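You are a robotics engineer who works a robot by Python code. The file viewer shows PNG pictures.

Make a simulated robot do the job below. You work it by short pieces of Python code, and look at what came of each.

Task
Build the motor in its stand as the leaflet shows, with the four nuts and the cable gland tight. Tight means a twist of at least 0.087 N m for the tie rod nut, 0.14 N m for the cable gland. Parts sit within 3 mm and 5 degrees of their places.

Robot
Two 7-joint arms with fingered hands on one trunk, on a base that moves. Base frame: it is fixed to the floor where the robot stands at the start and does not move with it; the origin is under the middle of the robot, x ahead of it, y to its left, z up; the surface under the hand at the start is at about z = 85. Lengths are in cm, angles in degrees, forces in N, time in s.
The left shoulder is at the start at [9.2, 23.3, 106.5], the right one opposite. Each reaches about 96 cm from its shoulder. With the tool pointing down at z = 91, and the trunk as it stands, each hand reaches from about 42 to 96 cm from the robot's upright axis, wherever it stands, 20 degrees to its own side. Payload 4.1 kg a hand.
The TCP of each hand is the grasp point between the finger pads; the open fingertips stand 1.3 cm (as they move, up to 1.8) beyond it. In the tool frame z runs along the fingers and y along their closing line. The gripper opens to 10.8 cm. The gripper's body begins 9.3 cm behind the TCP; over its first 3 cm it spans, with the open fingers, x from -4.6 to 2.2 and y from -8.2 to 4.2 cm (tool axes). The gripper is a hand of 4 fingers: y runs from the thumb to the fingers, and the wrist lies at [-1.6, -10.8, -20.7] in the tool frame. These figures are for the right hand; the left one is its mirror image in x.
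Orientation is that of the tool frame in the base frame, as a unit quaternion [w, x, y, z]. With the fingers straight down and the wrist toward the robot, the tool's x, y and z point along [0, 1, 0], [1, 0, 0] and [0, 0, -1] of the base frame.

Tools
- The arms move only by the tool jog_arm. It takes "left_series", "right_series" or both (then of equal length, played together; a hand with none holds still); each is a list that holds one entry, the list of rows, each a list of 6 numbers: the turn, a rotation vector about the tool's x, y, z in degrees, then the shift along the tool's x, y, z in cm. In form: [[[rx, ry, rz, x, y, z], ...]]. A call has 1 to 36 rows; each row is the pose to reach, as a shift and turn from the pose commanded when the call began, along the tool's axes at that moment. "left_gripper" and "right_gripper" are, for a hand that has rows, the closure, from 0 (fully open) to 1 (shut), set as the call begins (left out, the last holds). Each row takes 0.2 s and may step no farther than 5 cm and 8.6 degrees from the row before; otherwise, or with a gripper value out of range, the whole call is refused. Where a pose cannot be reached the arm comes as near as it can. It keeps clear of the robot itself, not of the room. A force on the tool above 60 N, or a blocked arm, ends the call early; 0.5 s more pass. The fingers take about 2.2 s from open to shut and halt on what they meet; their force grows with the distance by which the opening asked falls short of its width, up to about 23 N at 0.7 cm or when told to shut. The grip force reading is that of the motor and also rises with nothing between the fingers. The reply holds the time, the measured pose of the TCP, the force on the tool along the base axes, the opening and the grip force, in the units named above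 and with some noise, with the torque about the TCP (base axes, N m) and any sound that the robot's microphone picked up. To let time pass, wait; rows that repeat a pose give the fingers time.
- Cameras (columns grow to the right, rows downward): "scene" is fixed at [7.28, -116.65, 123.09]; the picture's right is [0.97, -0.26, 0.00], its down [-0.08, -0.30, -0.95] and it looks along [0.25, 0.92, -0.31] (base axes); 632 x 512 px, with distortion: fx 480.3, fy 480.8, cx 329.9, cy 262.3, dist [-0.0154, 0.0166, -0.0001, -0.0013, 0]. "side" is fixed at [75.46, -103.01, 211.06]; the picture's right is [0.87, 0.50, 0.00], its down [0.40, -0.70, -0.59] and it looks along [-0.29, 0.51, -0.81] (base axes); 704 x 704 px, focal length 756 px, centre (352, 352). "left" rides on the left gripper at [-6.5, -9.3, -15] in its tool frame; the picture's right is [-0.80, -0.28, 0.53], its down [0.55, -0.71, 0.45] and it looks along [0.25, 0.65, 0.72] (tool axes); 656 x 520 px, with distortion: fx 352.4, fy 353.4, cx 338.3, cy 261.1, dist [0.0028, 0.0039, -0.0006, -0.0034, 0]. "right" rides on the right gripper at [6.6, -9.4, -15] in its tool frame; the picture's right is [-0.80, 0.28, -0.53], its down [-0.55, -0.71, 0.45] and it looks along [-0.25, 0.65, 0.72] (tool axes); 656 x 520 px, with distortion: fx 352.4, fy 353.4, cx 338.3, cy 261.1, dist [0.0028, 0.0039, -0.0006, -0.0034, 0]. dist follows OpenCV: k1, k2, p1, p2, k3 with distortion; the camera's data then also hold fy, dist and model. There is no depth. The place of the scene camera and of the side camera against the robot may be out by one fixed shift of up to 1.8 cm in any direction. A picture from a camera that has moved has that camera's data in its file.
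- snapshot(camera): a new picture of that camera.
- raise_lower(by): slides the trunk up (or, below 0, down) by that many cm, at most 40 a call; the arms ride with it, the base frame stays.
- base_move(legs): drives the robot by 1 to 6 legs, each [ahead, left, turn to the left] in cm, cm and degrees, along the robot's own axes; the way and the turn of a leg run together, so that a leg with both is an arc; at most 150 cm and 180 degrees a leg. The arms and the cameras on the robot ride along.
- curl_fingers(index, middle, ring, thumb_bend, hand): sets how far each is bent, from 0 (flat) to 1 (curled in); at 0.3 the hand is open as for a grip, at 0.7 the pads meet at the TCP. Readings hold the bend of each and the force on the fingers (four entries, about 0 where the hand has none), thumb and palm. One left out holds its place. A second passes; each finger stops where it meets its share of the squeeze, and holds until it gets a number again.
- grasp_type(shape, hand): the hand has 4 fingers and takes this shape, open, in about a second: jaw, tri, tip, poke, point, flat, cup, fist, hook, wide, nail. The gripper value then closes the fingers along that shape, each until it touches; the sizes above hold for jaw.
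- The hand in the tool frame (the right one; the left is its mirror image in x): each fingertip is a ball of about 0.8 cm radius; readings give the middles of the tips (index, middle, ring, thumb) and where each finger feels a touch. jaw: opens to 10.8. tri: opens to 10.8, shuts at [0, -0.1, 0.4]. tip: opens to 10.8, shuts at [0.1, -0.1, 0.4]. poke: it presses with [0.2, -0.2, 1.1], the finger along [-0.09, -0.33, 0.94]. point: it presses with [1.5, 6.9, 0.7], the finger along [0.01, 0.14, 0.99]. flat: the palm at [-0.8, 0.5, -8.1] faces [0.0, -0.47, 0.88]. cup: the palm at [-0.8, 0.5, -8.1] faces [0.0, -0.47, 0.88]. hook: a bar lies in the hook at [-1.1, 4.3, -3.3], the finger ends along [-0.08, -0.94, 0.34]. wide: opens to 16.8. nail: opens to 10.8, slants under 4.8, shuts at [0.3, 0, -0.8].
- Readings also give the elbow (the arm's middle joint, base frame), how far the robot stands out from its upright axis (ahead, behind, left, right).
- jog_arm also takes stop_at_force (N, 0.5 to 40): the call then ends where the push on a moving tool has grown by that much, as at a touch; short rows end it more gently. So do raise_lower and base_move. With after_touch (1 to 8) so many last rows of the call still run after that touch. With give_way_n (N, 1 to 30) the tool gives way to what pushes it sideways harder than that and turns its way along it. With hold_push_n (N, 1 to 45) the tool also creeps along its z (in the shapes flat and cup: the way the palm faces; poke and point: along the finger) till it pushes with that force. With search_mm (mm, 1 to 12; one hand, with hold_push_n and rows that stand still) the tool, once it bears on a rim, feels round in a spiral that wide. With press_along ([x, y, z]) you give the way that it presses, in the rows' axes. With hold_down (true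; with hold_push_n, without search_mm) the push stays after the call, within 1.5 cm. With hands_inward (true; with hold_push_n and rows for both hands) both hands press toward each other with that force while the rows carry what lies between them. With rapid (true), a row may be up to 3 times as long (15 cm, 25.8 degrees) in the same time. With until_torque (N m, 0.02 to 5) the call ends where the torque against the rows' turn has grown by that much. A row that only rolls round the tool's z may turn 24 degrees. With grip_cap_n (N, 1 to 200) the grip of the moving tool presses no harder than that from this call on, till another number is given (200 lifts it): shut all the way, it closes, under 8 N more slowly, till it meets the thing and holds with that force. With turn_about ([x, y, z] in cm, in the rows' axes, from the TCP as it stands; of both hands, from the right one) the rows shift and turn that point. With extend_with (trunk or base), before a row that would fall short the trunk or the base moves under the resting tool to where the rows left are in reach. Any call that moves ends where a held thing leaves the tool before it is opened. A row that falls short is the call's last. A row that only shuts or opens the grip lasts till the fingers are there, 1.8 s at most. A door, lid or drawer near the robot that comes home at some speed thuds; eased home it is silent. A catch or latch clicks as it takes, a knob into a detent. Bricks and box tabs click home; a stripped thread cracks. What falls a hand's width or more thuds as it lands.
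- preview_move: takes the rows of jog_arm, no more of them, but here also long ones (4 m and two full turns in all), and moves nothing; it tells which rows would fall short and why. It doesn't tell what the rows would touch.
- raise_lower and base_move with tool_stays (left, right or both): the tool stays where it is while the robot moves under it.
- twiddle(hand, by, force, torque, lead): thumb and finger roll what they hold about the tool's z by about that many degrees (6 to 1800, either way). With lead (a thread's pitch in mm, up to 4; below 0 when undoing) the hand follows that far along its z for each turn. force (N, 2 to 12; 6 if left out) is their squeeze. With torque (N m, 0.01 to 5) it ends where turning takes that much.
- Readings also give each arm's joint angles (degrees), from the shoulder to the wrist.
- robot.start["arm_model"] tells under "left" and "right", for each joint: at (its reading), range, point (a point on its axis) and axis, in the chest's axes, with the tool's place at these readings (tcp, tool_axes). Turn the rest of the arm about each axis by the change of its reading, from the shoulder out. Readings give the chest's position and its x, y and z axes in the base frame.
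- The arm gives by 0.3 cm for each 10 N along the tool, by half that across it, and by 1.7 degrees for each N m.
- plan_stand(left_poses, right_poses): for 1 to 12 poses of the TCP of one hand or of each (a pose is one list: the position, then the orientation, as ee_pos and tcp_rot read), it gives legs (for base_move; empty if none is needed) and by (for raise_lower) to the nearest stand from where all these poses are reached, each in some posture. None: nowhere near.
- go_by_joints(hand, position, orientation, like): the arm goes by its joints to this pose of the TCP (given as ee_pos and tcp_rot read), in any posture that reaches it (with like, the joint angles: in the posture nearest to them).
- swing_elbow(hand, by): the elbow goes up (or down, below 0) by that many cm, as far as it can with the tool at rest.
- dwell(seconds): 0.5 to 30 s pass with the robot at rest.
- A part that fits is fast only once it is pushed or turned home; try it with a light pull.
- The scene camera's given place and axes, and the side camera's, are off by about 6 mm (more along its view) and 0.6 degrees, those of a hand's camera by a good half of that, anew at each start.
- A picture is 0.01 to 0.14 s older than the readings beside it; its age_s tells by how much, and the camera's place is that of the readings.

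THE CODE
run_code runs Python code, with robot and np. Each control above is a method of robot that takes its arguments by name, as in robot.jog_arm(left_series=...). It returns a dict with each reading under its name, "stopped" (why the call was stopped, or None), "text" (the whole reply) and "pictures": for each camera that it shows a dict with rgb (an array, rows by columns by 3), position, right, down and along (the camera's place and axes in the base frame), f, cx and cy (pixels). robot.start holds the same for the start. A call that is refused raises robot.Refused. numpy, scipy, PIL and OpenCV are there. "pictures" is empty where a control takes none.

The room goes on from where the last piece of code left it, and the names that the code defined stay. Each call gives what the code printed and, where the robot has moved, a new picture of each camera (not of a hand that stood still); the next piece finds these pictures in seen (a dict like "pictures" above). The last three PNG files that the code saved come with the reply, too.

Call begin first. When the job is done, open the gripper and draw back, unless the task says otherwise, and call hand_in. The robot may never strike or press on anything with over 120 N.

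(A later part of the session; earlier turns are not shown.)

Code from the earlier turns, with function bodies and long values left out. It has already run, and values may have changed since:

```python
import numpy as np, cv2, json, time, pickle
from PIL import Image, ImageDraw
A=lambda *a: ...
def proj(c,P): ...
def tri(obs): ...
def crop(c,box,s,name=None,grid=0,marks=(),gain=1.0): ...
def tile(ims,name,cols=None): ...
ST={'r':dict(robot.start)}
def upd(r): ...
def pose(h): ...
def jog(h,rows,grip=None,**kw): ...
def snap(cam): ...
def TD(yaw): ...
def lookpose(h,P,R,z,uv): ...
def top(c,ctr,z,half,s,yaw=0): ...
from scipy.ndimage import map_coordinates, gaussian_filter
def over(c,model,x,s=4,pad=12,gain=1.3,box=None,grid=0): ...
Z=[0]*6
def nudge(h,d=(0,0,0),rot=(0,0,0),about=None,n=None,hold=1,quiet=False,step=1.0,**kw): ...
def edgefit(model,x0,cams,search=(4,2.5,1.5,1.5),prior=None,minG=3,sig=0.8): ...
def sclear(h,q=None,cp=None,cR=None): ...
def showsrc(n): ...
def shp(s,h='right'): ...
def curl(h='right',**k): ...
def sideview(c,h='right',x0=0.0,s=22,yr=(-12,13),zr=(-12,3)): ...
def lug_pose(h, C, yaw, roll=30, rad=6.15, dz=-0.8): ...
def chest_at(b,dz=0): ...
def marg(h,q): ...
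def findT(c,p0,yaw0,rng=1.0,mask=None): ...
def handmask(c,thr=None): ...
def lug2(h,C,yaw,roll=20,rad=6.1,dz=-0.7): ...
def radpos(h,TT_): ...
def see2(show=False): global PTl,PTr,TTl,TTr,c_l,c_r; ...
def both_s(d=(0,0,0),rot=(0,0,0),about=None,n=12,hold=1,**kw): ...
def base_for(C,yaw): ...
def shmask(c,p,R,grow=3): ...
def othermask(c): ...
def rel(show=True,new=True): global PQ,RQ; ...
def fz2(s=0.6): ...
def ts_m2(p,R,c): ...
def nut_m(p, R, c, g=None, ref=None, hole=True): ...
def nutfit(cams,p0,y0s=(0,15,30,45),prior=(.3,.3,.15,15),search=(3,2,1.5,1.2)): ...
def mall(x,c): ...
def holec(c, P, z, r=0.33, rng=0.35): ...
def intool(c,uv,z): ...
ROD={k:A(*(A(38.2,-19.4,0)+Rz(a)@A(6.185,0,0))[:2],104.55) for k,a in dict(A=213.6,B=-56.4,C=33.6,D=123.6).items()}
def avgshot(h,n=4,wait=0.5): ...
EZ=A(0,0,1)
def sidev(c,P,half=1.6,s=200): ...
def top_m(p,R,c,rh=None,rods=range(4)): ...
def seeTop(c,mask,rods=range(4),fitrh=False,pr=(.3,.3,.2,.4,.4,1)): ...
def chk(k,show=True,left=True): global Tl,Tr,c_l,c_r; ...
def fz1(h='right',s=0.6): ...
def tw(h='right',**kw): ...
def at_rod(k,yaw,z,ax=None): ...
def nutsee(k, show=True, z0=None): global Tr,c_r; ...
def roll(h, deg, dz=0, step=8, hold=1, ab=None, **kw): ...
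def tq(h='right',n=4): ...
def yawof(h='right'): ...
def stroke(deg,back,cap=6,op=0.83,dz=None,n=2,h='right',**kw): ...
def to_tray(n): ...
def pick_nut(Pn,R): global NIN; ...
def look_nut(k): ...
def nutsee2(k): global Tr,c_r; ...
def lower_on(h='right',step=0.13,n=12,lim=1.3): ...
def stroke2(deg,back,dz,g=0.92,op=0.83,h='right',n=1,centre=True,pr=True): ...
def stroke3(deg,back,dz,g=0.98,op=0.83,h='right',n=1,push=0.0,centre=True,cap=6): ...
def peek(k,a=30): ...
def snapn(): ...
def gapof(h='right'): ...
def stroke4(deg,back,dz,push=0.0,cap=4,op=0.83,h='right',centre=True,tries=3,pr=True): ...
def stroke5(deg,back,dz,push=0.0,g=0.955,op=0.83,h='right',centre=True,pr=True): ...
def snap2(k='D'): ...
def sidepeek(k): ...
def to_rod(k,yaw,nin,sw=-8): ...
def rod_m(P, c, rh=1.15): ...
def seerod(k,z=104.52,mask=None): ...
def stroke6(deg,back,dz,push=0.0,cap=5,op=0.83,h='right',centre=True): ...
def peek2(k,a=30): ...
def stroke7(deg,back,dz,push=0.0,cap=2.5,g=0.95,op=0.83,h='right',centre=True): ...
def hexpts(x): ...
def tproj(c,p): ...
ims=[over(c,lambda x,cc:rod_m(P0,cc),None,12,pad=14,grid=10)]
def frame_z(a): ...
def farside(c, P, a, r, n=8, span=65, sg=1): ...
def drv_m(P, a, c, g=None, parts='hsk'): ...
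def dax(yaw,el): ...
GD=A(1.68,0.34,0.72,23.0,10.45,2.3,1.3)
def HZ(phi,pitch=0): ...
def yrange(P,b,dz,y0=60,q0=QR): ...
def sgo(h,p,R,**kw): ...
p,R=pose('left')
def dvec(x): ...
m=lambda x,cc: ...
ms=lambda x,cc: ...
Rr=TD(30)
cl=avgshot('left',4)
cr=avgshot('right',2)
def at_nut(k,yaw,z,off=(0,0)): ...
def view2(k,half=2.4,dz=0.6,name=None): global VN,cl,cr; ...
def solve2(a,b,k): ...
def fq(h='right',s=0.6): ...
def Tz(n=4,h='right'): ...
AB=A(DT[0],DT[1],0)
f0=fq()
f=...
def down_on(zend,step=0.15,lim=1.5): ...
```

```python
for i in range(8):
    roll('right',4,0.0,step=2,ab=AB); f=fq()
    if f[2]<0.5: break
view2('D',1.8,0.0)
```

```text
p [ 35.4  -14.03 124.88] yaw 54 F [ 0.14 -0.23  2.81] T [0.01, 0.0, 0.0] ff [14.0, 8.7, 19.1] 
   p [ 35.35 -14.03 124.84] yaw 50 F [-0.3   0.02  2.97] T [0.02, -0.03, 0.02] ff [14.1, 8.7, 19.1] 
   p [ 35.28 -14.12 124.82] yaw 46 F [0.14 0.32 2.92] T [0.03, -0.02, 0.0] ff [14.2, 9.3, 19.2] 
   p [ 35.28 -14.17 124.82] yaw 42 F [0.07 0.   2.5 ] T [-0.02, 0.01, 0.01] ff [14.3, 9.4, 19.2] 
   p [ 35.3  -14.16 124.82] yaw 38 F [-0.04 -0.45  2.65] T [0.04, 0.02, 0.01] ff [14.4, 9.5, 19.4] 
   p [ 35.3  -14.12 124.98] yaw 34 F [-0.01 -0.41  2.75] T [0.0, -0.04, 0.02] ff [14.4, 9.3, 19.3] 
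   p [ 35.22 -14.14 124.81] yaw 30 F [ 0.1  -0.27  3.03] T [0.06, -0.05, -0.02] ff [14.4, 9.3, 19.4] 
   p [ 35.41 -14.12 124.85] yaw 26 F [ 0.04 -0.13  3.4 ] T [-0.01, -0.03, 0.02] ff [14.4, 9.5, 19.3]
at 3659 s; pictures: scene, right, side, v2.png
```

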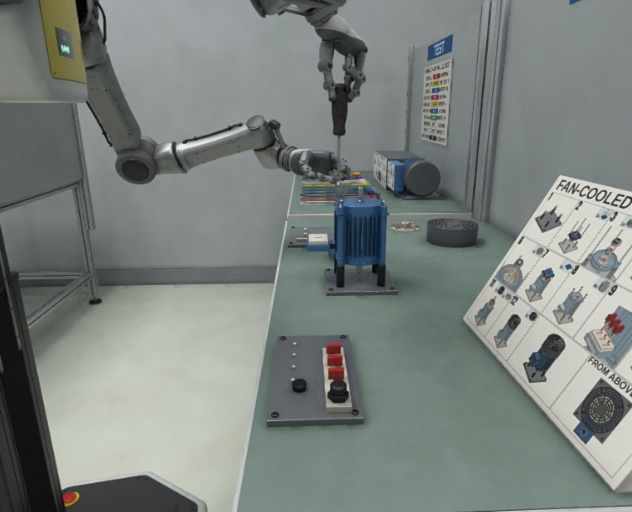

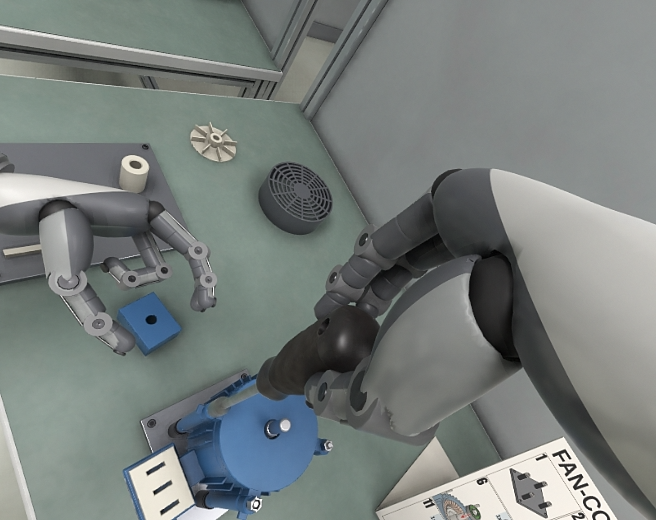

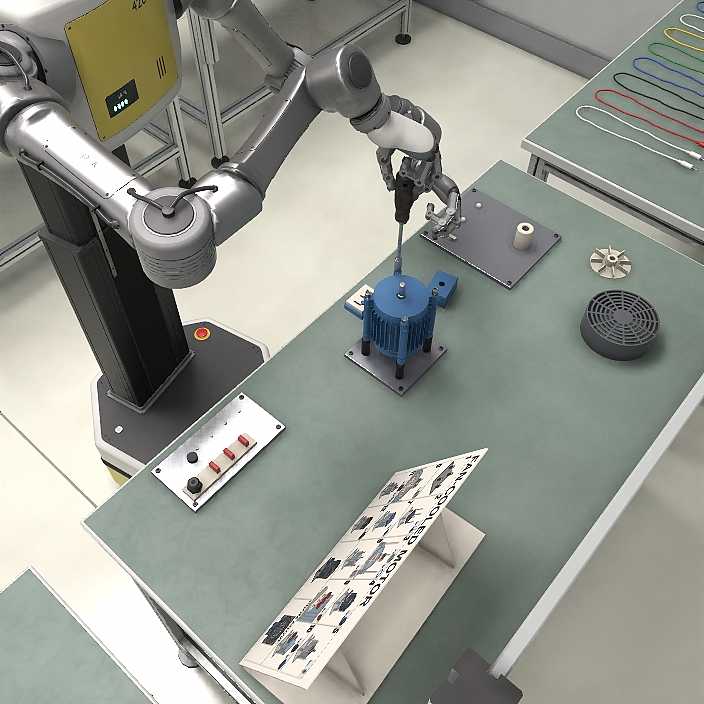

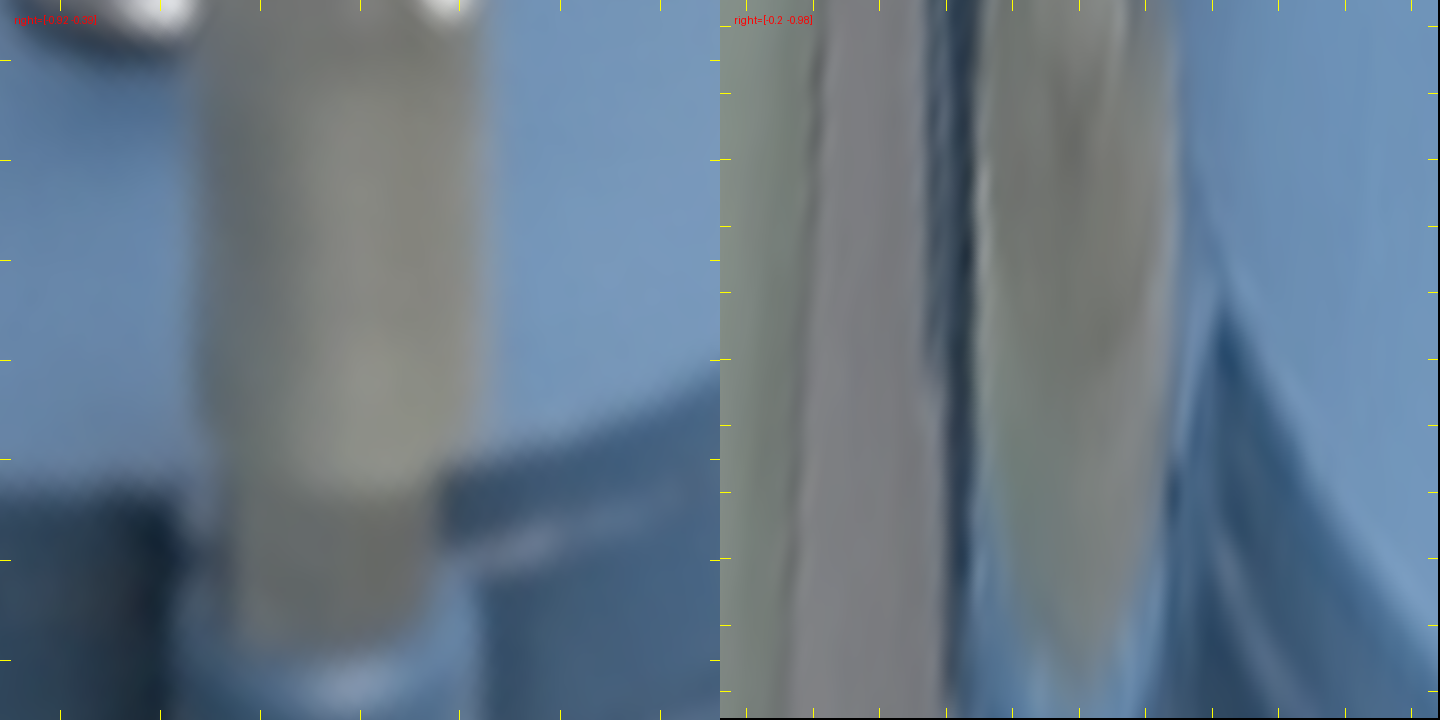

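```python
def latc(c,k,z0,z1,w=1.46,rng=0.6):
    d=ROD[k]-c['position']; d[2]=0; d/=np.linalg.norm(d); u=A(d[1],-d[0],0)
    xs=np.arange(-1.6,1.601,0.01); zs=np.linspace(z0,z1,12); P=A(ROD[k][0],ROD[k][1],0)+xs[None,:,None]*u+zs[:,None,None]*EZ
    uv=proj(c,P.reshape(-1,3)); I=np.stack([map_coordinates(c['rgb'][...,j].astype(float),[uv[:,1],uv[:,0]],order=3,mode='nearest') for j in range(3)],-1).reshape(12,len(xs),3).mean(0)
    ch=np.c_[I.mean(1)*0.5,I[:,2]-I[:,0],I[:,1]-I[:,0]]; G=np.r_[np.zeros(4),np.linalg.norm(ch[8:]-ch[:-8],axis=1),np.zeros(4)]
    cs=np.arange(-rng,rng,0.005); S=np.sqrt(np.interp(cs-w/2,xs,G))+np.sqrt(np.interp(cs+w/2,xs,G)); return cs[S.argmax()]
def taps(k,ztop,n=12,seed=0,r0=0.05,dy=3,push=0.12,zs=104.5):
    """ztop: TCP height with the rim on the nut top (no force); start hovering 0.25 over it"""
    rg=np.random.default_rng(seed); o=np.zeros(2); y=0
    for i in range(n):
        o2=np.zeros(2) if i==0 else A(np.cos(2.4*i),np.sin(2.4*i))*r0*np.sqrt(i); y2=0 if i==0 else dy*rg.choice([-1,0,1])
        p,R=pose('right'); d=R.T@A(o2[0]-o[0],o2[1]-o[1],0); rz=y2-y; o,y=o2,y2
        jog('right',[[0,0,rz,d[0],d[1],0]]+[[0,0,rz,d[0],d[1],z] for z in (0.1,0.2,0.25+push/2,0.25+push,0.25+push)],turn_about=[float(v) for v in AB])
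        r=upd(robot.dwell(seconds=0.6)); f=A(r['right_mean force']); c=snap('left'); c={**cl,'rgb':c['rgb']}
        print(i,o.round(2),y,'F',f.round(1),'z %.2f'%pose('right')[0][2],'L %.2f'%latc(c,k,zs+0.3,zs+1.3))
        if f[2]<0.0:
            nudge('right',(0,0,-0.15),n=2,quiet=True); f=fq()
            if f[2]<0.5: return True
            nudge('right',(0,0,0.15),n=1,quiet=True)
        nudge('right',(0,0,0.25+push),n=2,quiet=True)
    return False
print(latc(cl,'D',104.8,105.8),latc(cl,'D',103.6,104.0,w=1.0),latc(cr,'D',104.8,105.8))
nudge('right',(0,0,0.38),n=2,quiet=True); nudge('right',(0.035,0.045,0),n=1,quiet=True); fq()
print(taps('D',124.95,n=12))
```

```text
-0.09999999999999953 -0.11999999999999955 -0.03999999999999948
   p [ 35.37 -14.15 125.19] yaw 26 F [ 0.18 -0.31 -1.16] T [0.02, 0.01, -0.02] ff [14.0, 9.4, 18.9] 
0 [0. 0.] 0 F [-0.4 -0.1  2.6] z 124.97 L -0.11
1 [-0.04  0.03] 3 F [-0.1  0.2 -0. ] z 124.78 L 0.35
   p [ 35.3  -14.19 124.62] yaw 23 F [ 0.    0.17 -0.02] T [-0.02, 0.01, 0.02] ff [0.0, 0.0, 0.0] 
True
at 3670 s; pictures: scene, right, side
```

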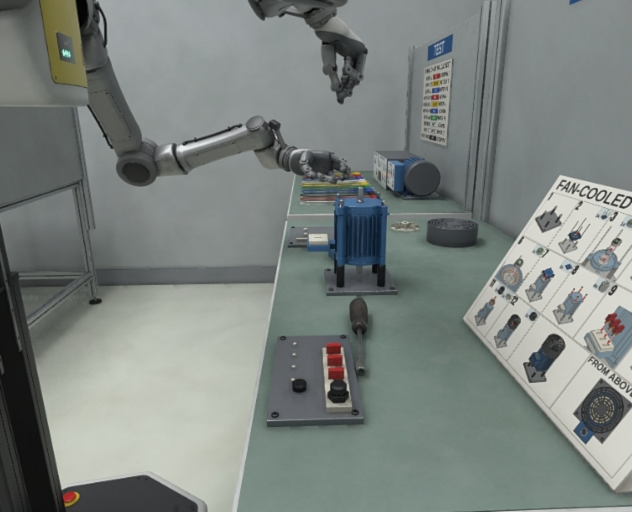

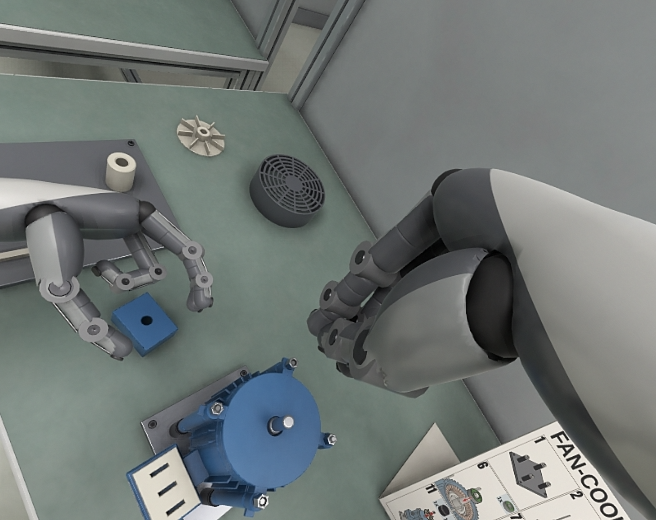

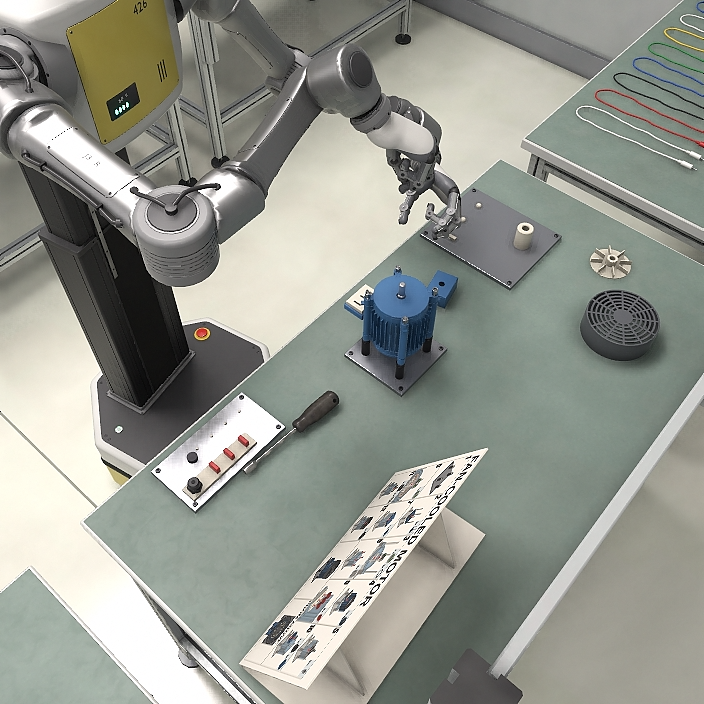

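```python
print(ST['r']['text'][-900:]); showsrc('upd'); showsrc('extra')
c=avgshot('right',2); cl2=avgshot('left',2)
s0=robot.start['pictures']['side']['rgb']; s1=snap('side')['rgb']; s2=snap('scene')['rgb']
tile([crop(c,(190,345,350,520),4),crop(cl2,(340,270,490,440),4),crop(s0,(140,370,360,520),3.2),crop(s1,(140,370,360,520),3.2)],'m1.png',2)
```

```text
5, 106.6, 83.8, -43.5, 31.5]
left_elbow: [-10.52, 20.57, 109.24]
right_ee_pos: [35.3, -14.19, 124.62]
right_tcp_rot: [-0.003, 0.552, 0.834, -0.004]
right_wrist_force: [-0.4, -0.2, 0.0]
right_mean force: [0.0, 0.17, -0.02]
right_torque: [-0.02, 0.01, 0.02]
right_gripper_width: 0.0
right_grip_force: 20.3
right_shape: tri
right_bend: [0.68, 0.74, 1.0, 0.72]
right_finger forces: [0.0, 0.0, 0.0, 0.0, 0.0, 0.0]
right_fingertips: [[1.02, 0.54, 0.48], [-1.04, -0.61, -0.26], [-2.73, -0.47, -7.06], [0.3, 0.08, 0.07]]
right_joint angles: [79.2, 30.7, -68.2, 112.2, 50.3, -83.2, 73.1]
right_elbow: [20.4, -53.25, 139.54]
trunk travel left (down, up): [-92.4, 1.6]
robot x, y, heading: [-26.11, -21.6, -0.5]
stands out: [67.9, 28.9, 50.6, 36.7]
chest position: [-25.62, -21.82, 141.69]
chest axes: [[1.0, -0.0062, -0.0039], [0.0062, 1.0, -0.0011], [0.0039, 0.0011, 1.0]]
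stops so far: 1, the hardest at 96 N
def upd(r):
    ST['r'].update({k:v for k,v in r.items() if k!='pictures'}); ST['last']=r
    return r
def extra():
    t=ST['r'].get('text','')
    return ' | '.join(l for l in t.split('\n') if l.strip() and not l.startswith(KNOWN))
at 3676 s; pictures: scene, side, m1.png
```

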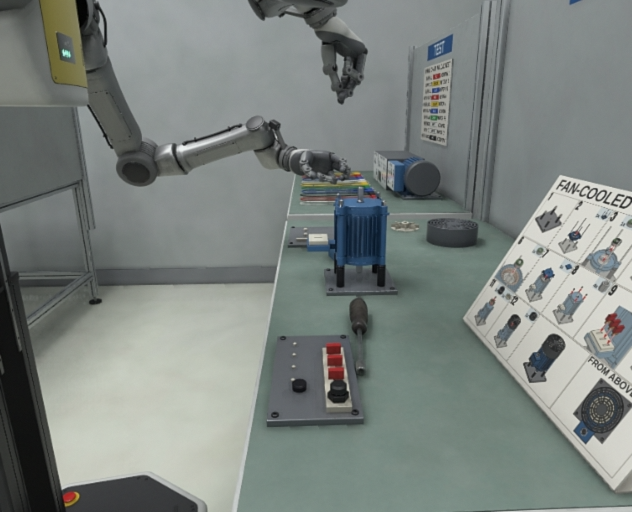

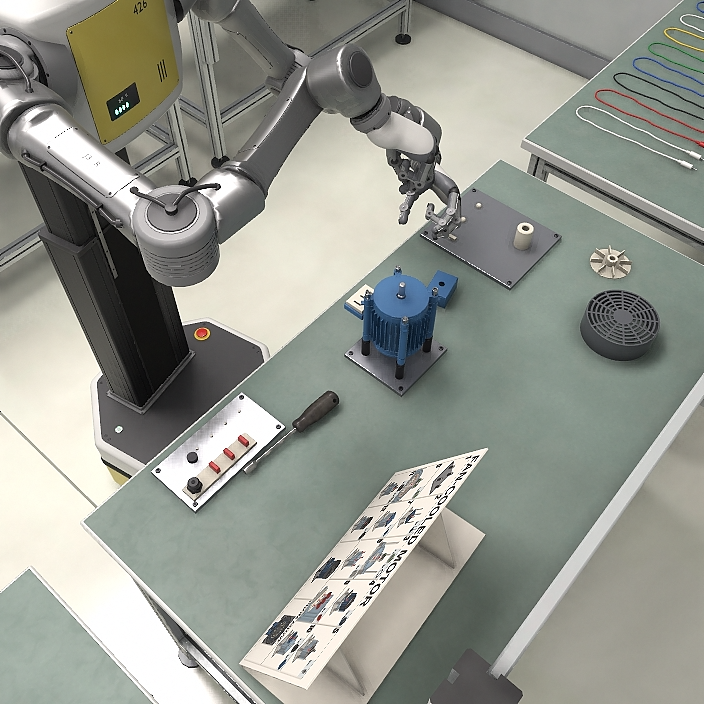

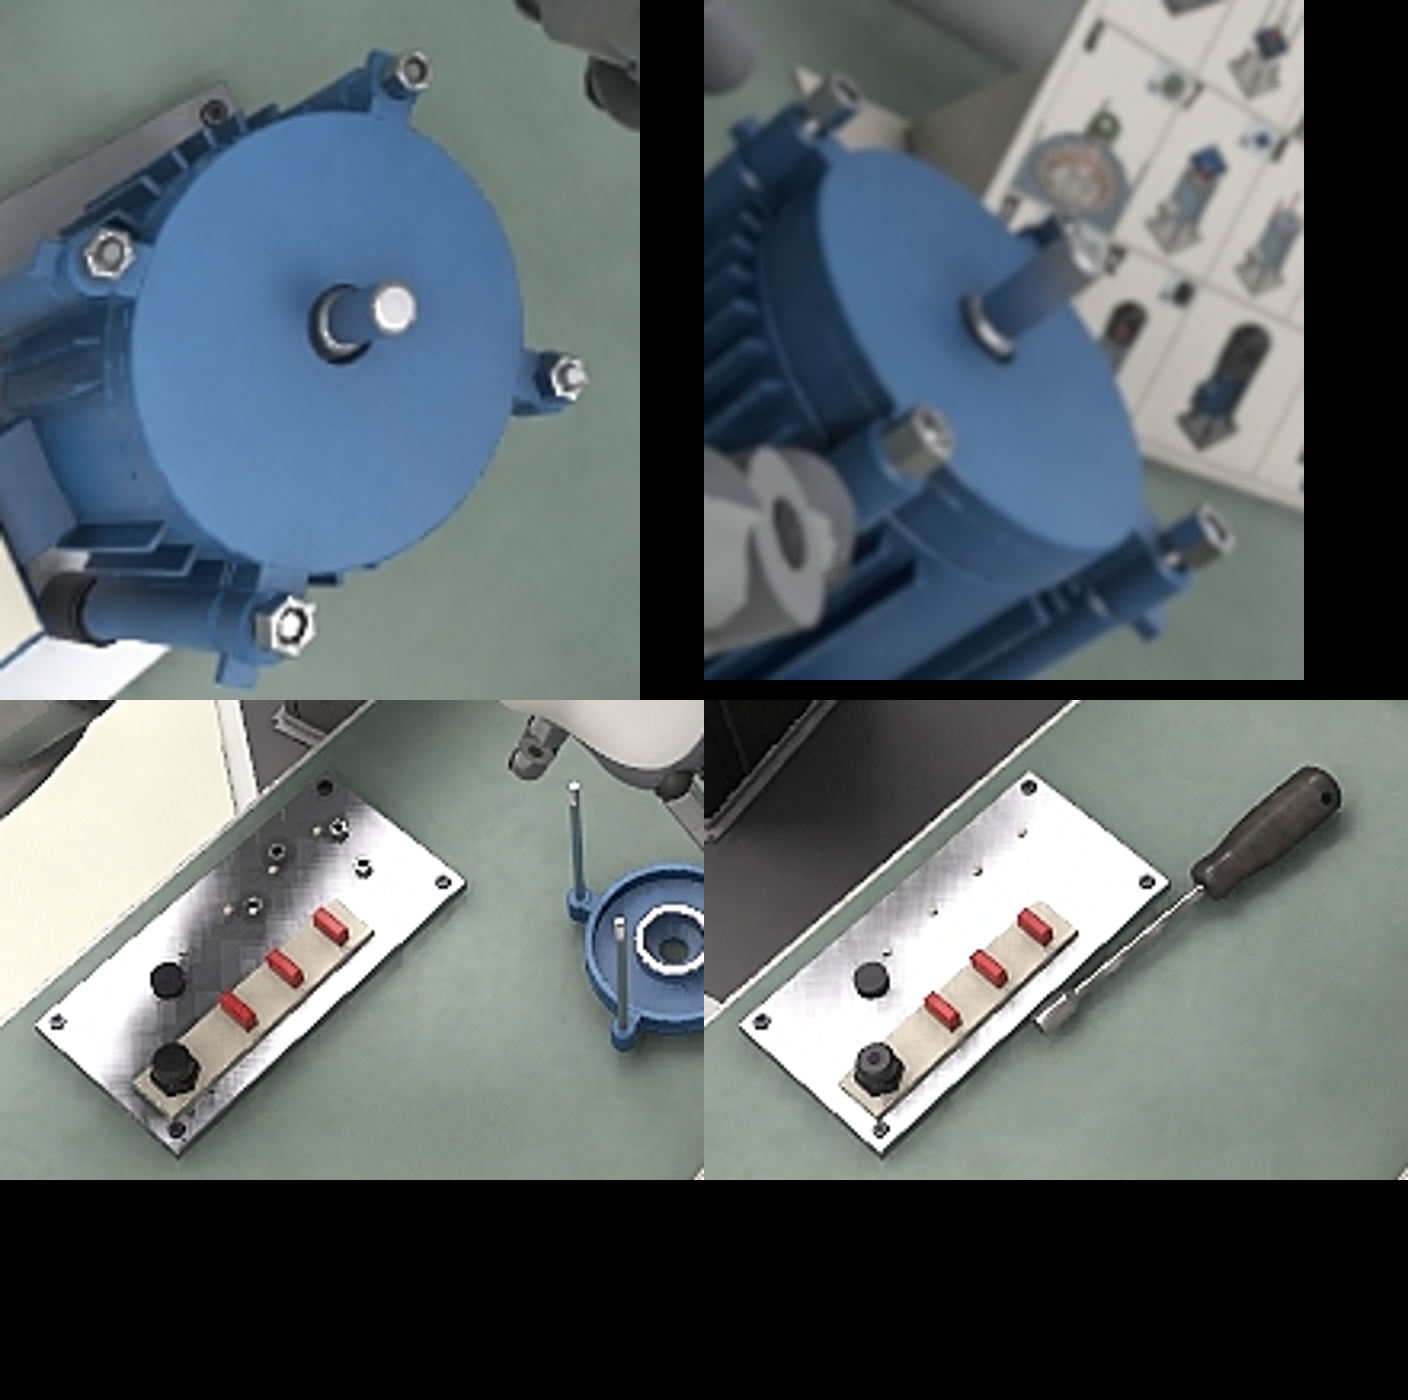

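```python
shp('tri','right'); jog('right',[Z]*2,grip=0.5,grip_cap_n=16)
sgo('left',A(42,-2,112),HZ(-90),step=2,quiet=True)
pl,Rl=pose('left'); T0=pl+Rl@A(0,1.5,-5)
Rr=TD(30); p=A(T0[0]-1.5,T0[1]-2.5,124)-Rr@A(6.6,-9.4,0); print(p); sgo('right',p,Rr,step=2)
def handtop(z=1.0):
    c=avgshot('right',1); pl,Rl=pose('left'); im=top(c,pl+Rl@A(0,1.5,-4.5),pl[2]+z,8,35); dr=ImageDraw.Draw(im)
    for k in range(-6,10,2): Y=(8-(k-1.5))*35; dr.line([0,Y,8,Y],fill='yellow'); dr.text((10,Y-5),str(k),fill='yellow')
    for k in range(-12,4,2): X=(8+(k+4.5))*35; dr.line([X,0,X,8],fill='yellow'); dr.text((X-5,10),str(k),fill='yellow')
    r=ST['r']; print(r['left_shape'],r['left_bend'],r['left_fingertips']); return im
ims=[]
shp('hook','left'); ims.append(handtop())
jog('left',[Z]*6,grip=0.5); ims.append(handtop())
jog('left',[Z]*6,grip=1.0); ims.append(handtop())
shp('fist','left'); ims.append(handtop())
shp('jaw','left'); upd(robot.curl_fingers(index=0.8,middle=0.8,ring=0.8,thumb_bend=0.4,hand='left')); ims.append(handtop())
upd(robot.curl_fingers(index=0.9,middle=0.9,ring=0.9,thumb_bend=0.75,hand='left')); ims.append(handtop())
tile(ims,'h1.png',3)
```

```text
[ 53.52  -0.52 124.  ]
Traceback (most recent call last):
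  File "code516", line 4, in <module>
    Rr=TD(30); p=A(T0[0]-1.5,T0[1]-2.5,124)-Rr@A(6.6,-9.4,0); print(p); sgo('right',p,Rr,step=2)
                                                                        ~~~^^^^^^^^^^^^^^^^^^^^^
  File "code493", line 4, in sgo
    return go(h,A(p),R,**kw)
TypeError: 'numpy.ndarray' object is not callable
at 3686 s; pictures: scene, right, left, side
```

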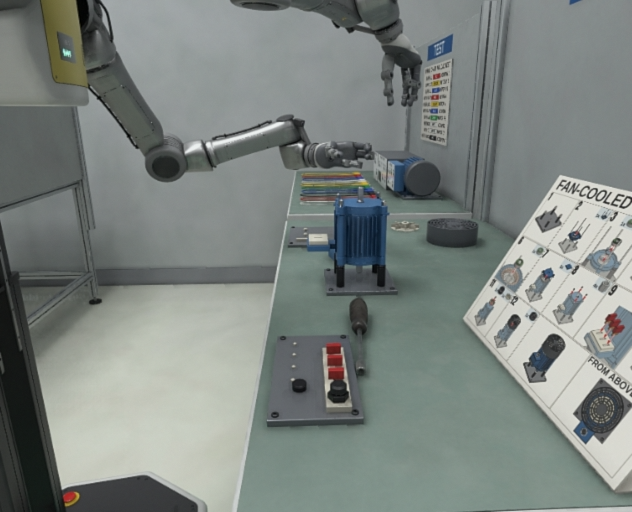

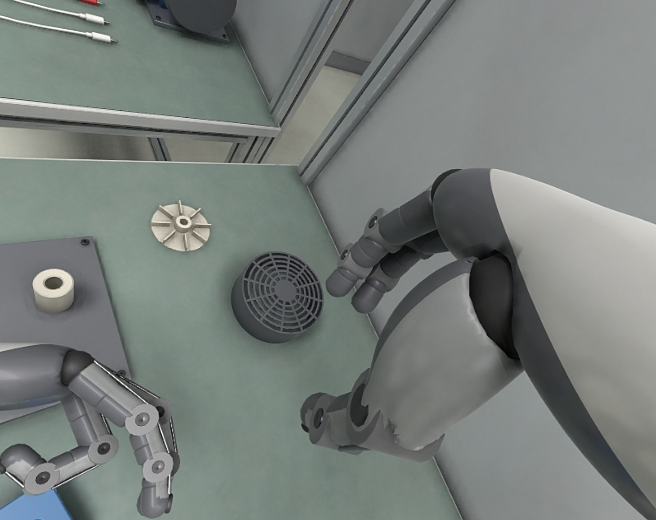

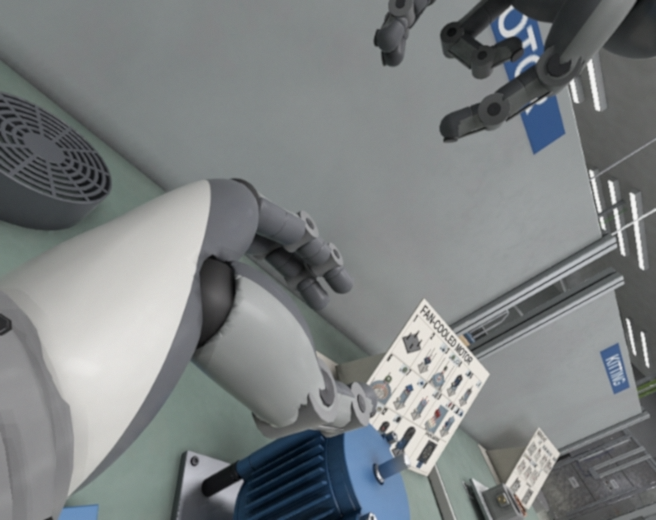

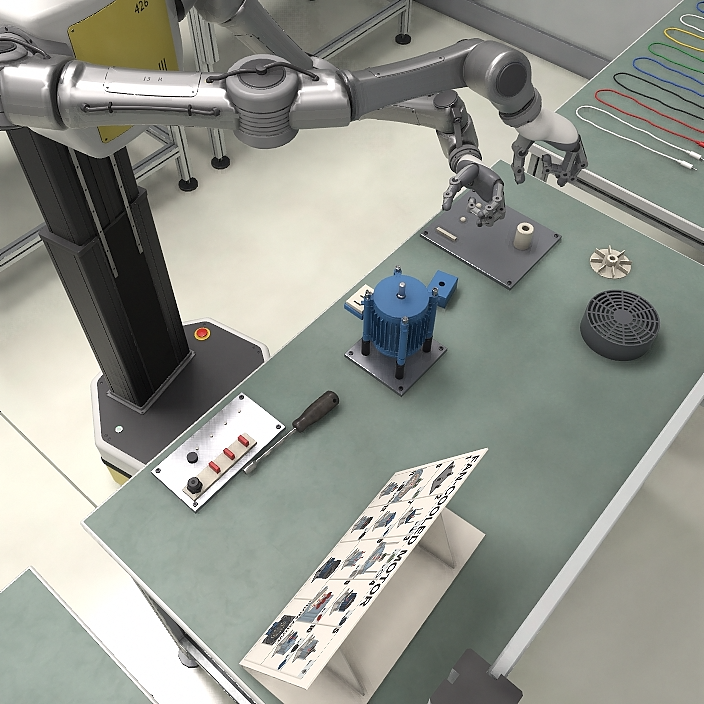

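```python
def F(h): return A(ST['r'][h+'_wrist_force'])
sgo('right',A(47.5,-4,126),TD(30),step=2)
def handtop(z=1.0):
    c=avgshot('right',1); pl,Rl=pose('left'); im=top(c,pl+Rl@A(0,1.5,-4.5),pl[2]+z,8,35); dr=ImageDraw.Draw(im)
    for k in range(-6,10,2): Y=(8-(k-1.5))*35; dr.line([0,Y,8,Y],fill='yellow'); dr.text((10,Y-5),str(k),fill='yellow')
    for k in range(-12,4,2): X=(8+(k+4.5))*35; dr.line([X,0,X,8],fill='yellow'); dr.text((X-5,10),str(k),fill='yellow')
    r=ST['r']; print(r['left_shape'],r['left_bend'],r['left_fingertips']); return im
ims=[]
shp('hook','left'); ims.append(handtop())
jog('left',[Z]*6,grip=0.5); ims.append(handtop())
jog('left',[Z]*6,grip=1.0); ims.append(handtop())
shp('fist','left'); ims.append(handtop())
shp('jaw','left'); curl('left',index=0.8,middle=0.8,ring=0.8,thumb_bend=0.4); ims.append(handtop())
curl('left',index=0.9,middle=0.9,ring=0.9,thumb_bend=0.75); ims.append(handtop())
tile(ims,'h1.png',3)
```

```text
[r] t=3688 p=[ 47.07  -4.08 126.03] yaw=30.0 tilt=0.2 F=[ 0.  -0.3  0. ] T=[0.02 0.   0.  ] w=5.32 g=0.1 ff=[0.1, 0.0, 0.0, 0.0, 0.0, 0.0]  
hook [0.42, 0.52, 0.58, 0.74] [[-0.82, 5.14, -1.28], [1.15, 3.97, -1.08], [3.01, 3.24, -1.7], [-1.24, 4.36, -2.18]]
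hook [0.5, 0.79, 0.8, 0.32] [[-0.28, 4.14, -1.31], [1.04, 1.36, -3.09], [2.87, 0.92, -3.65], [-1.13, 3.88, -1.68]]
hook [0.46, 1.0, 1.0, 0.81] [[-0.48, 4.71, -1.76], [1.05, -0.28, -7.3], [2.9, -0.63, -8.08], [-1.26, 4.29, -2.23]]
fist [0.74, 1.0, 1.0, 0.85] [[-0.86, 1.61, -1.75], [0.98, -0.69, -6.18], [2.68, -1.15, -6.68], [-0.91, 2.18, -2.99]]
fingers [0.66, 0.71, 0.71, 0.42] [[-0.95, 0.98, 0.61], [1.12, 1.0, -0.47], [2.75, 0.93, -0.45], [0.49, -4.77, 0.24]]
fingers [0.72, 0.82, 0.85, 0.69] [[-0.57, 0.25, -0.02], [1.11, -1.13, -2.44], [2.58, -2.11, -3.34], [-0.19, -0.78, 0.28]]
at 3710 s; pictures: scene, right, left, side, h1.png
```

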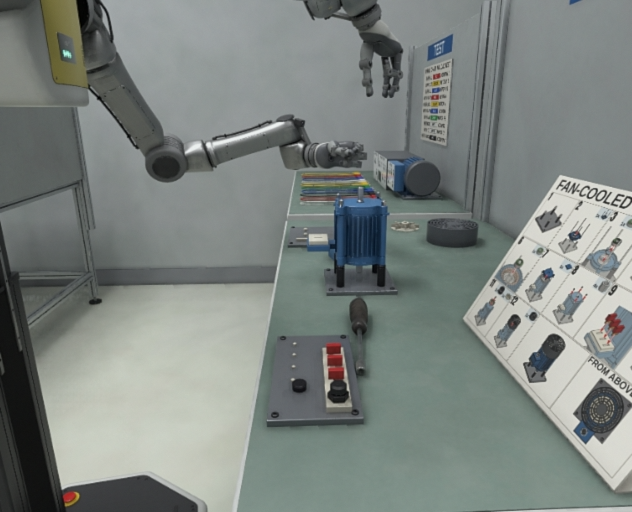

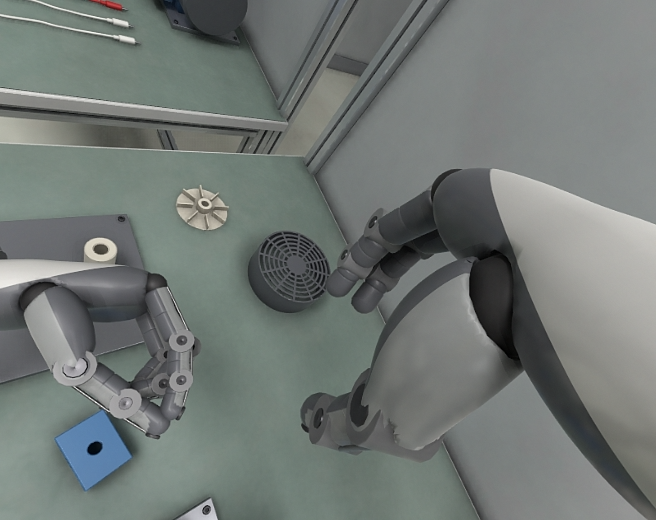

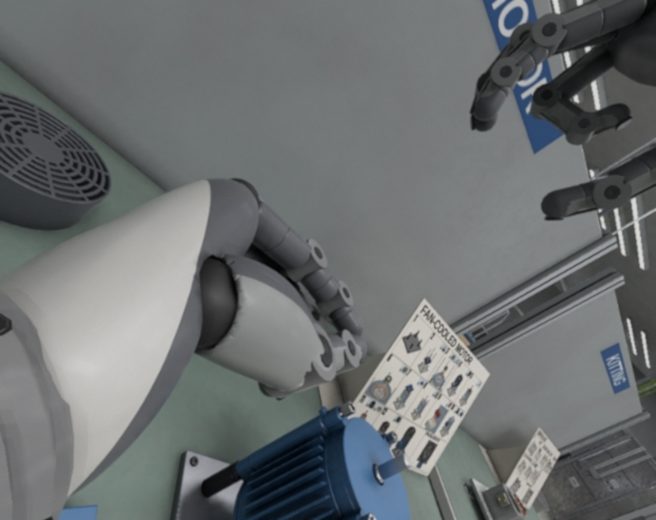

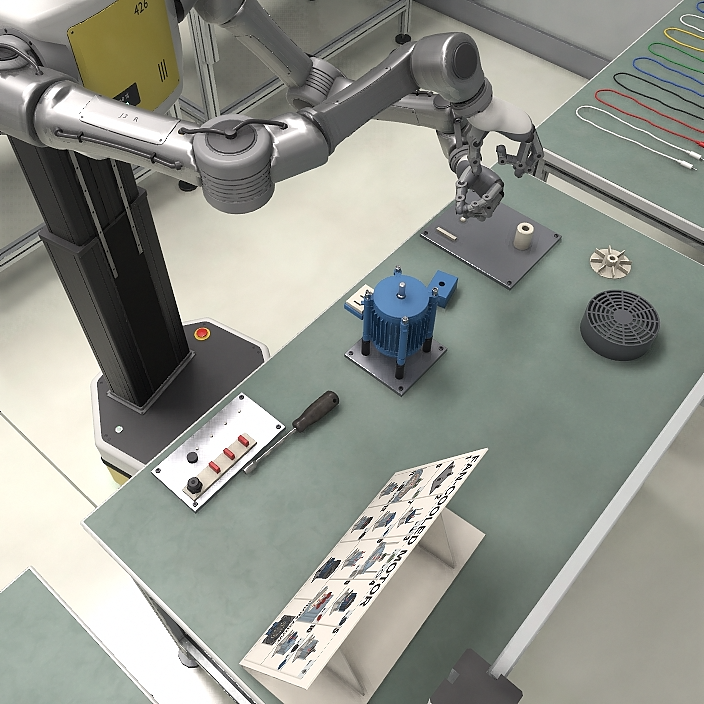

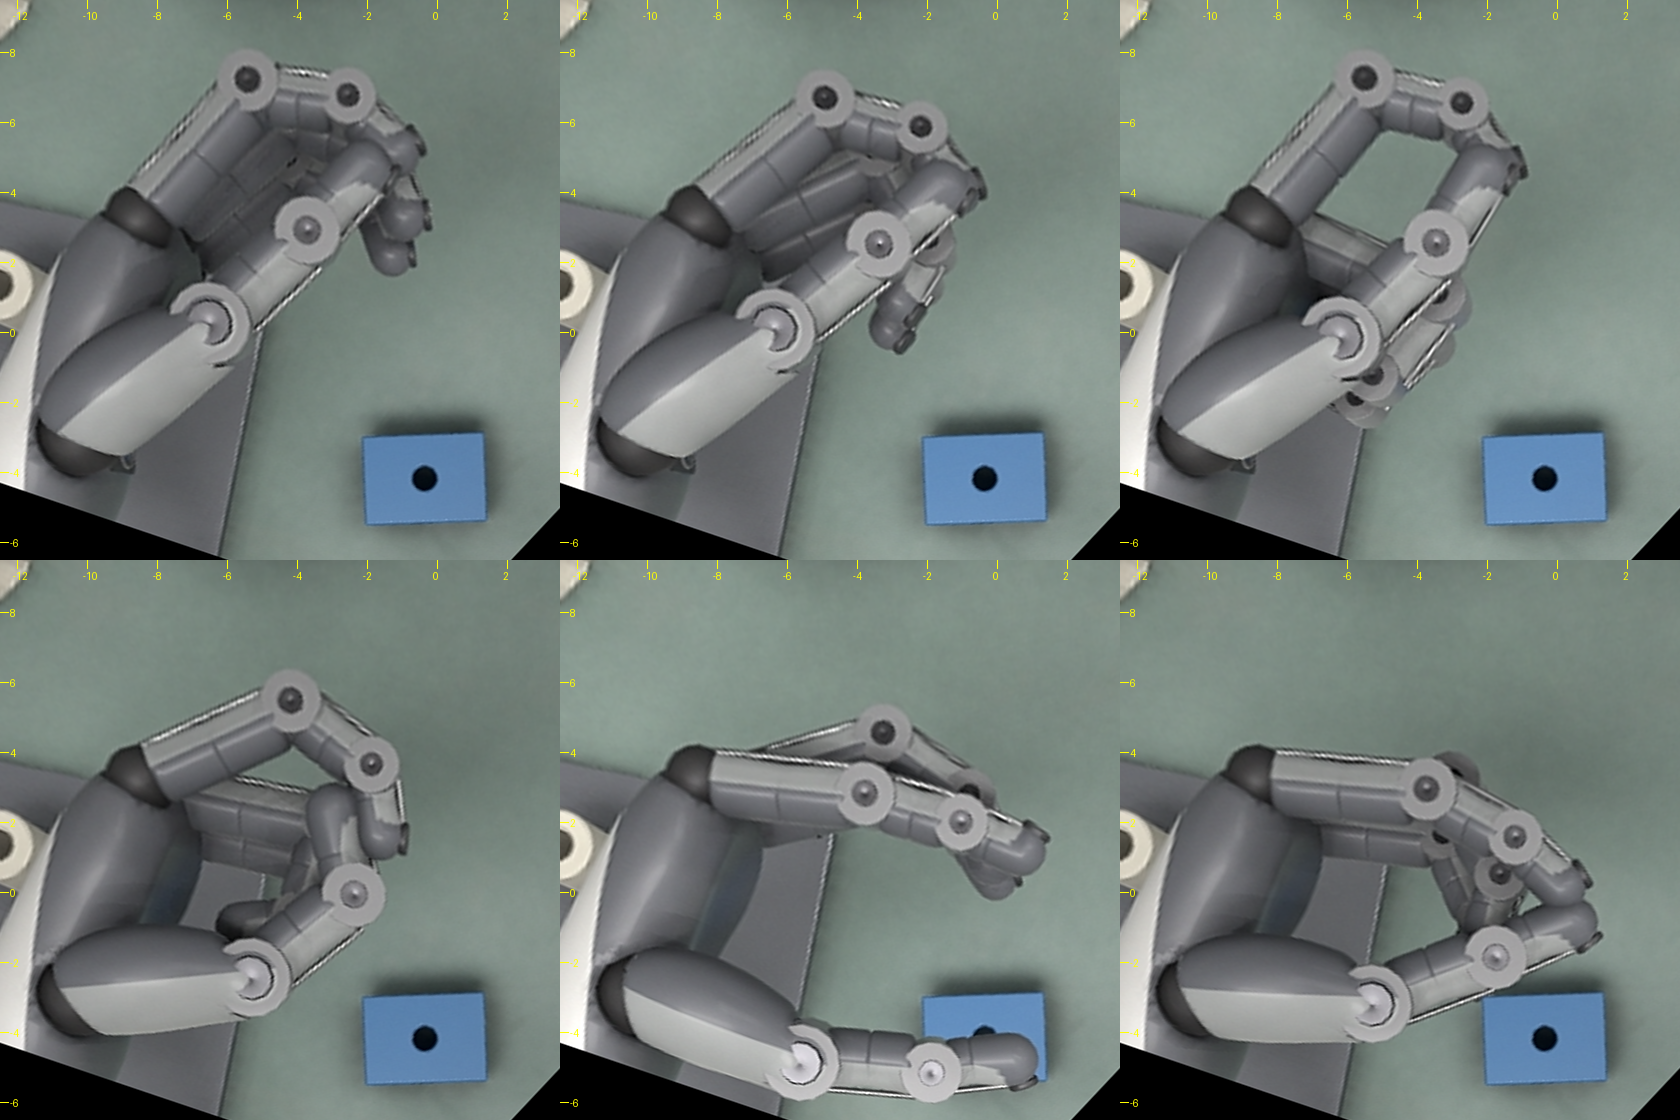

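```python
shp('jaw','left')
cs=snap('side'); ce=snap('scene')
P1,e1=tri([(cs,(247,470)),(ce,(361,372))]); P2,e2=tri([(cs,(333,397)),(ce,(358,302))]); print(P1.round(1),e1,P2.round(1),e2)
mid=(P1+P2)/2
upd(robot.raise_lower(by=-8))
p=lookpose('right',A(mid[0],mid[1],86),TD(-17),100,(250,290)); print(p)
sgo('right',A(32,-35,120),TD(10),step=3,quiet=True); sgo('right',p,TD(-17),step=3); d1=avgshot('right',2)
p=lookpose('right',A(mid[0],mid[1],86),TD(30),100,(230,300)); print(p)
sgo('right',p,TD(30),step=3); d2=avgshot('right',2); print(sclear('right'))
tile([top(d1,mid,86.3,13,28),top(d2,mid,86.3,13,28)],'m2.png')
```

```text
[ 27.4 -57.2  86.2] [4.2  5.19] [ 33.6 -36.8  88.4] [3.53 3.56]
[ 21.62 -48.09 100.  ]
[r] t=3719 p=[ 21.53 -48.03 100.06] yaw=-17.2 tilt=0.3 F=[0.9 0.4 0.5] T=[-0.04  0.02 -0.02] w=5.32 g=0.1 ff=[0.0, 0.0, 0.0, 0.0, 0.0, 0.0]  
[ 27.37 -54.21 100.  ]
[r] t=3722 p=[ 27.43 -53.92  99.87] yaw=30.3 tilt=0.2 F=[-0.1 -0.1 -0.6] T=[ 0.03  0.08 -0.03] w=5.32 g=0.0 ff=[0.0, 0.0, 0.0, 0.0, 0.0, 0.0]  
{'rotor': 84.5, 'rods': 35.6, 'leaf': 34.9, 'lid': 58.8, 'bench': 27.1}
at 3723 s; pictures: scene, right, left, side, m2.png
```

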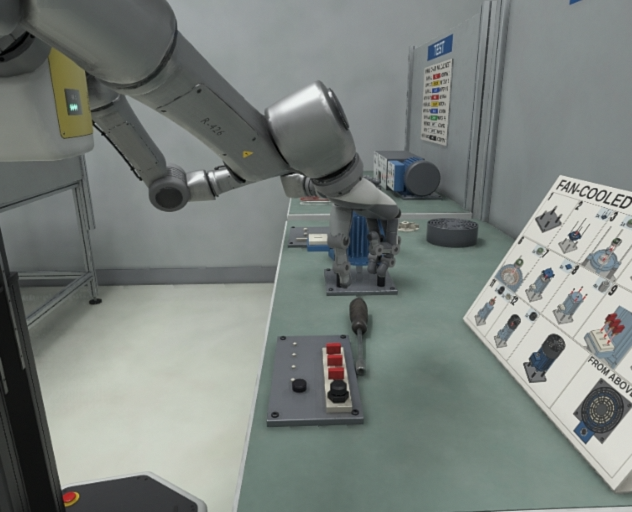

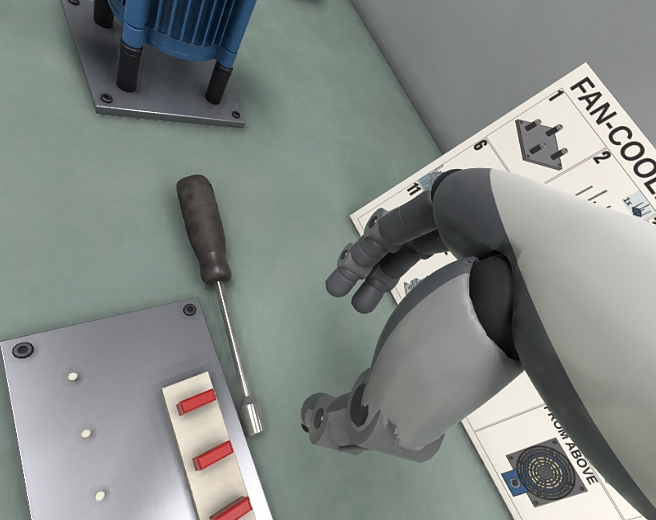

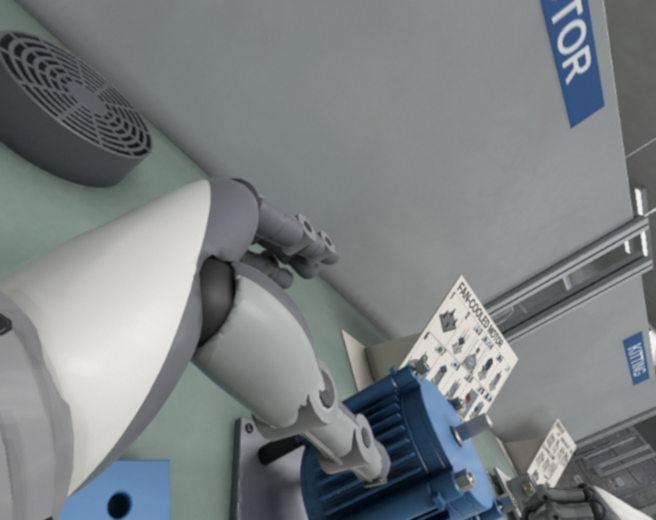

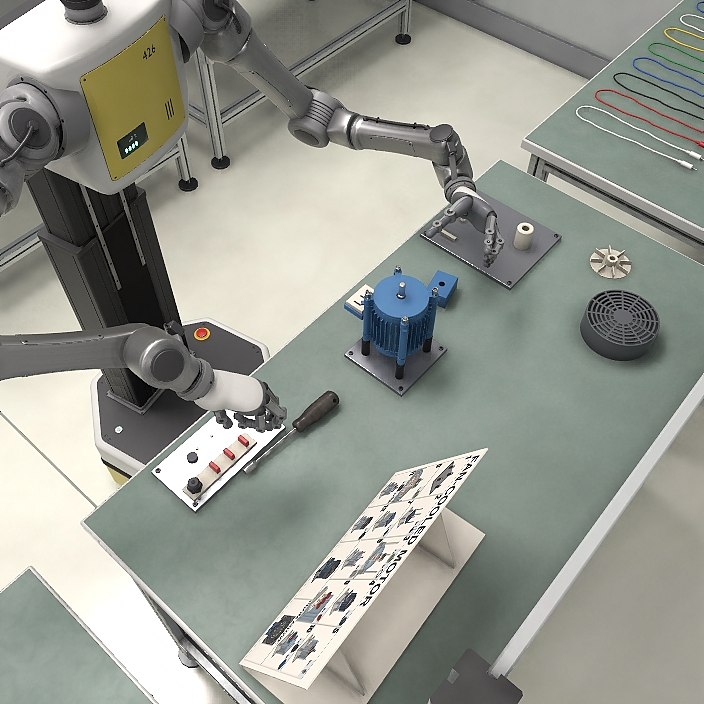

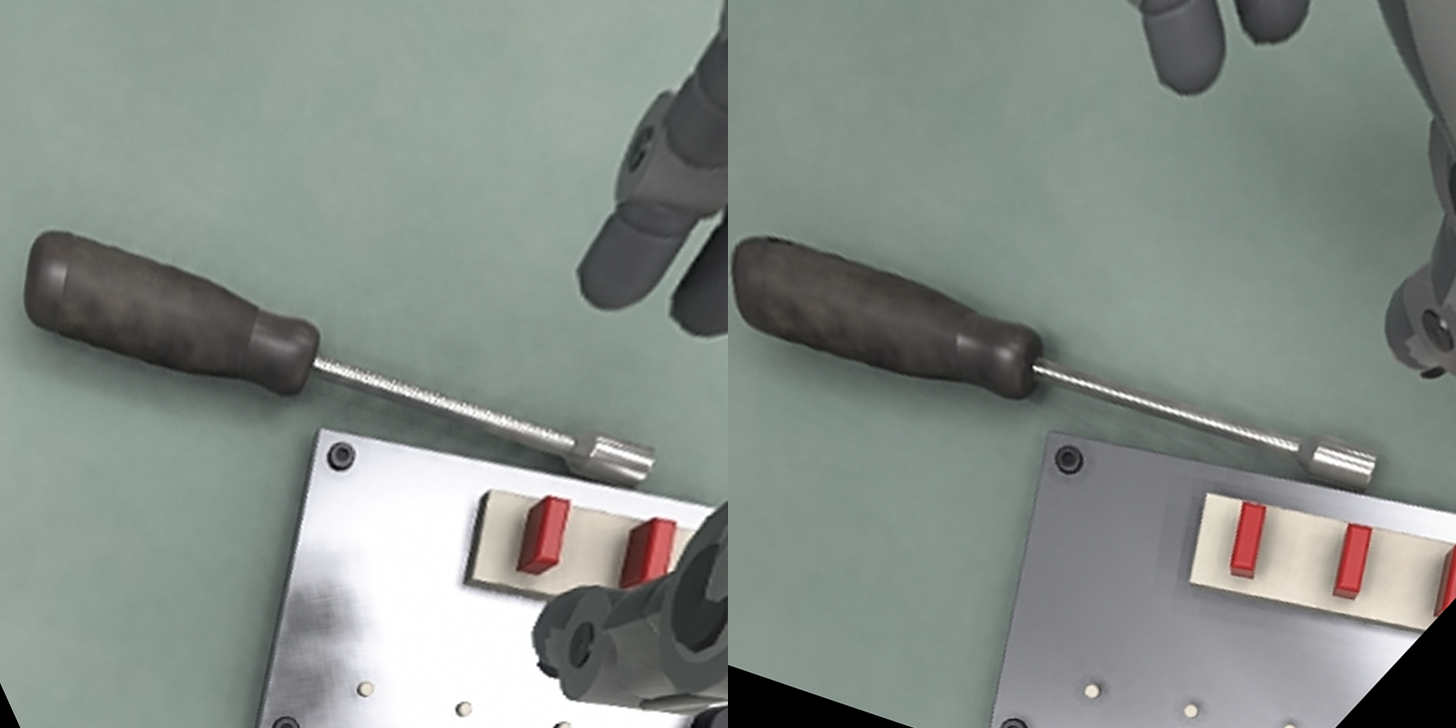

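```python
GD[0]=1.6
md=lambda x,cc:drv_m(x[:3],dax(x[3],x[4]),cc,parts='hk')
d1['mask']=None; d2['mask']=None
x5,inf=edgefit(md,A(26.9,-57.0,85.9,73,2),[d1,d2],search=(6,4,2.5,1.5),prior=[1,1,.5,5,3]); print(x5.round(2),inf)
tile([over(d1,md,x5,3),over(d2,md,x5,3)],'m3.png')
G=x5[:3]+dax(x5[3],x5[4])*14.2; Rg=TD(x5[3]-90); print(G)
jog('right',[Z]*2,grip=0.55)
sgo('right',G+A(0,0,8),Rg,step=2,quiet=True); sgo('right',G+A(0,0,3),Rg,step=2); print(ST['r']['right_joint angles'])
```

```text
[ 26.65 -57.04  85.72  73.3    3.16] used 85/98 med 0.42px in 0.56
[ 30.72 -43.46  86.5 ]
[r] t=3727 p=[ 30.81 -43.44  89.42] yaw=-16.4 tilt=0.1 F=[ 1.1 -0.3  0.8] T=[-0.02  0.02 -0.02] w=4.88 g=0.1 ff=[0.0, 0.0, 0.1, 0.1, 0.0, 0.0]  
[37.2, 50.3, -72.0, 116.7, 12.5, -81.3, 96.6]
at 3727 s; pictures: scene, right, side, m3.png
```

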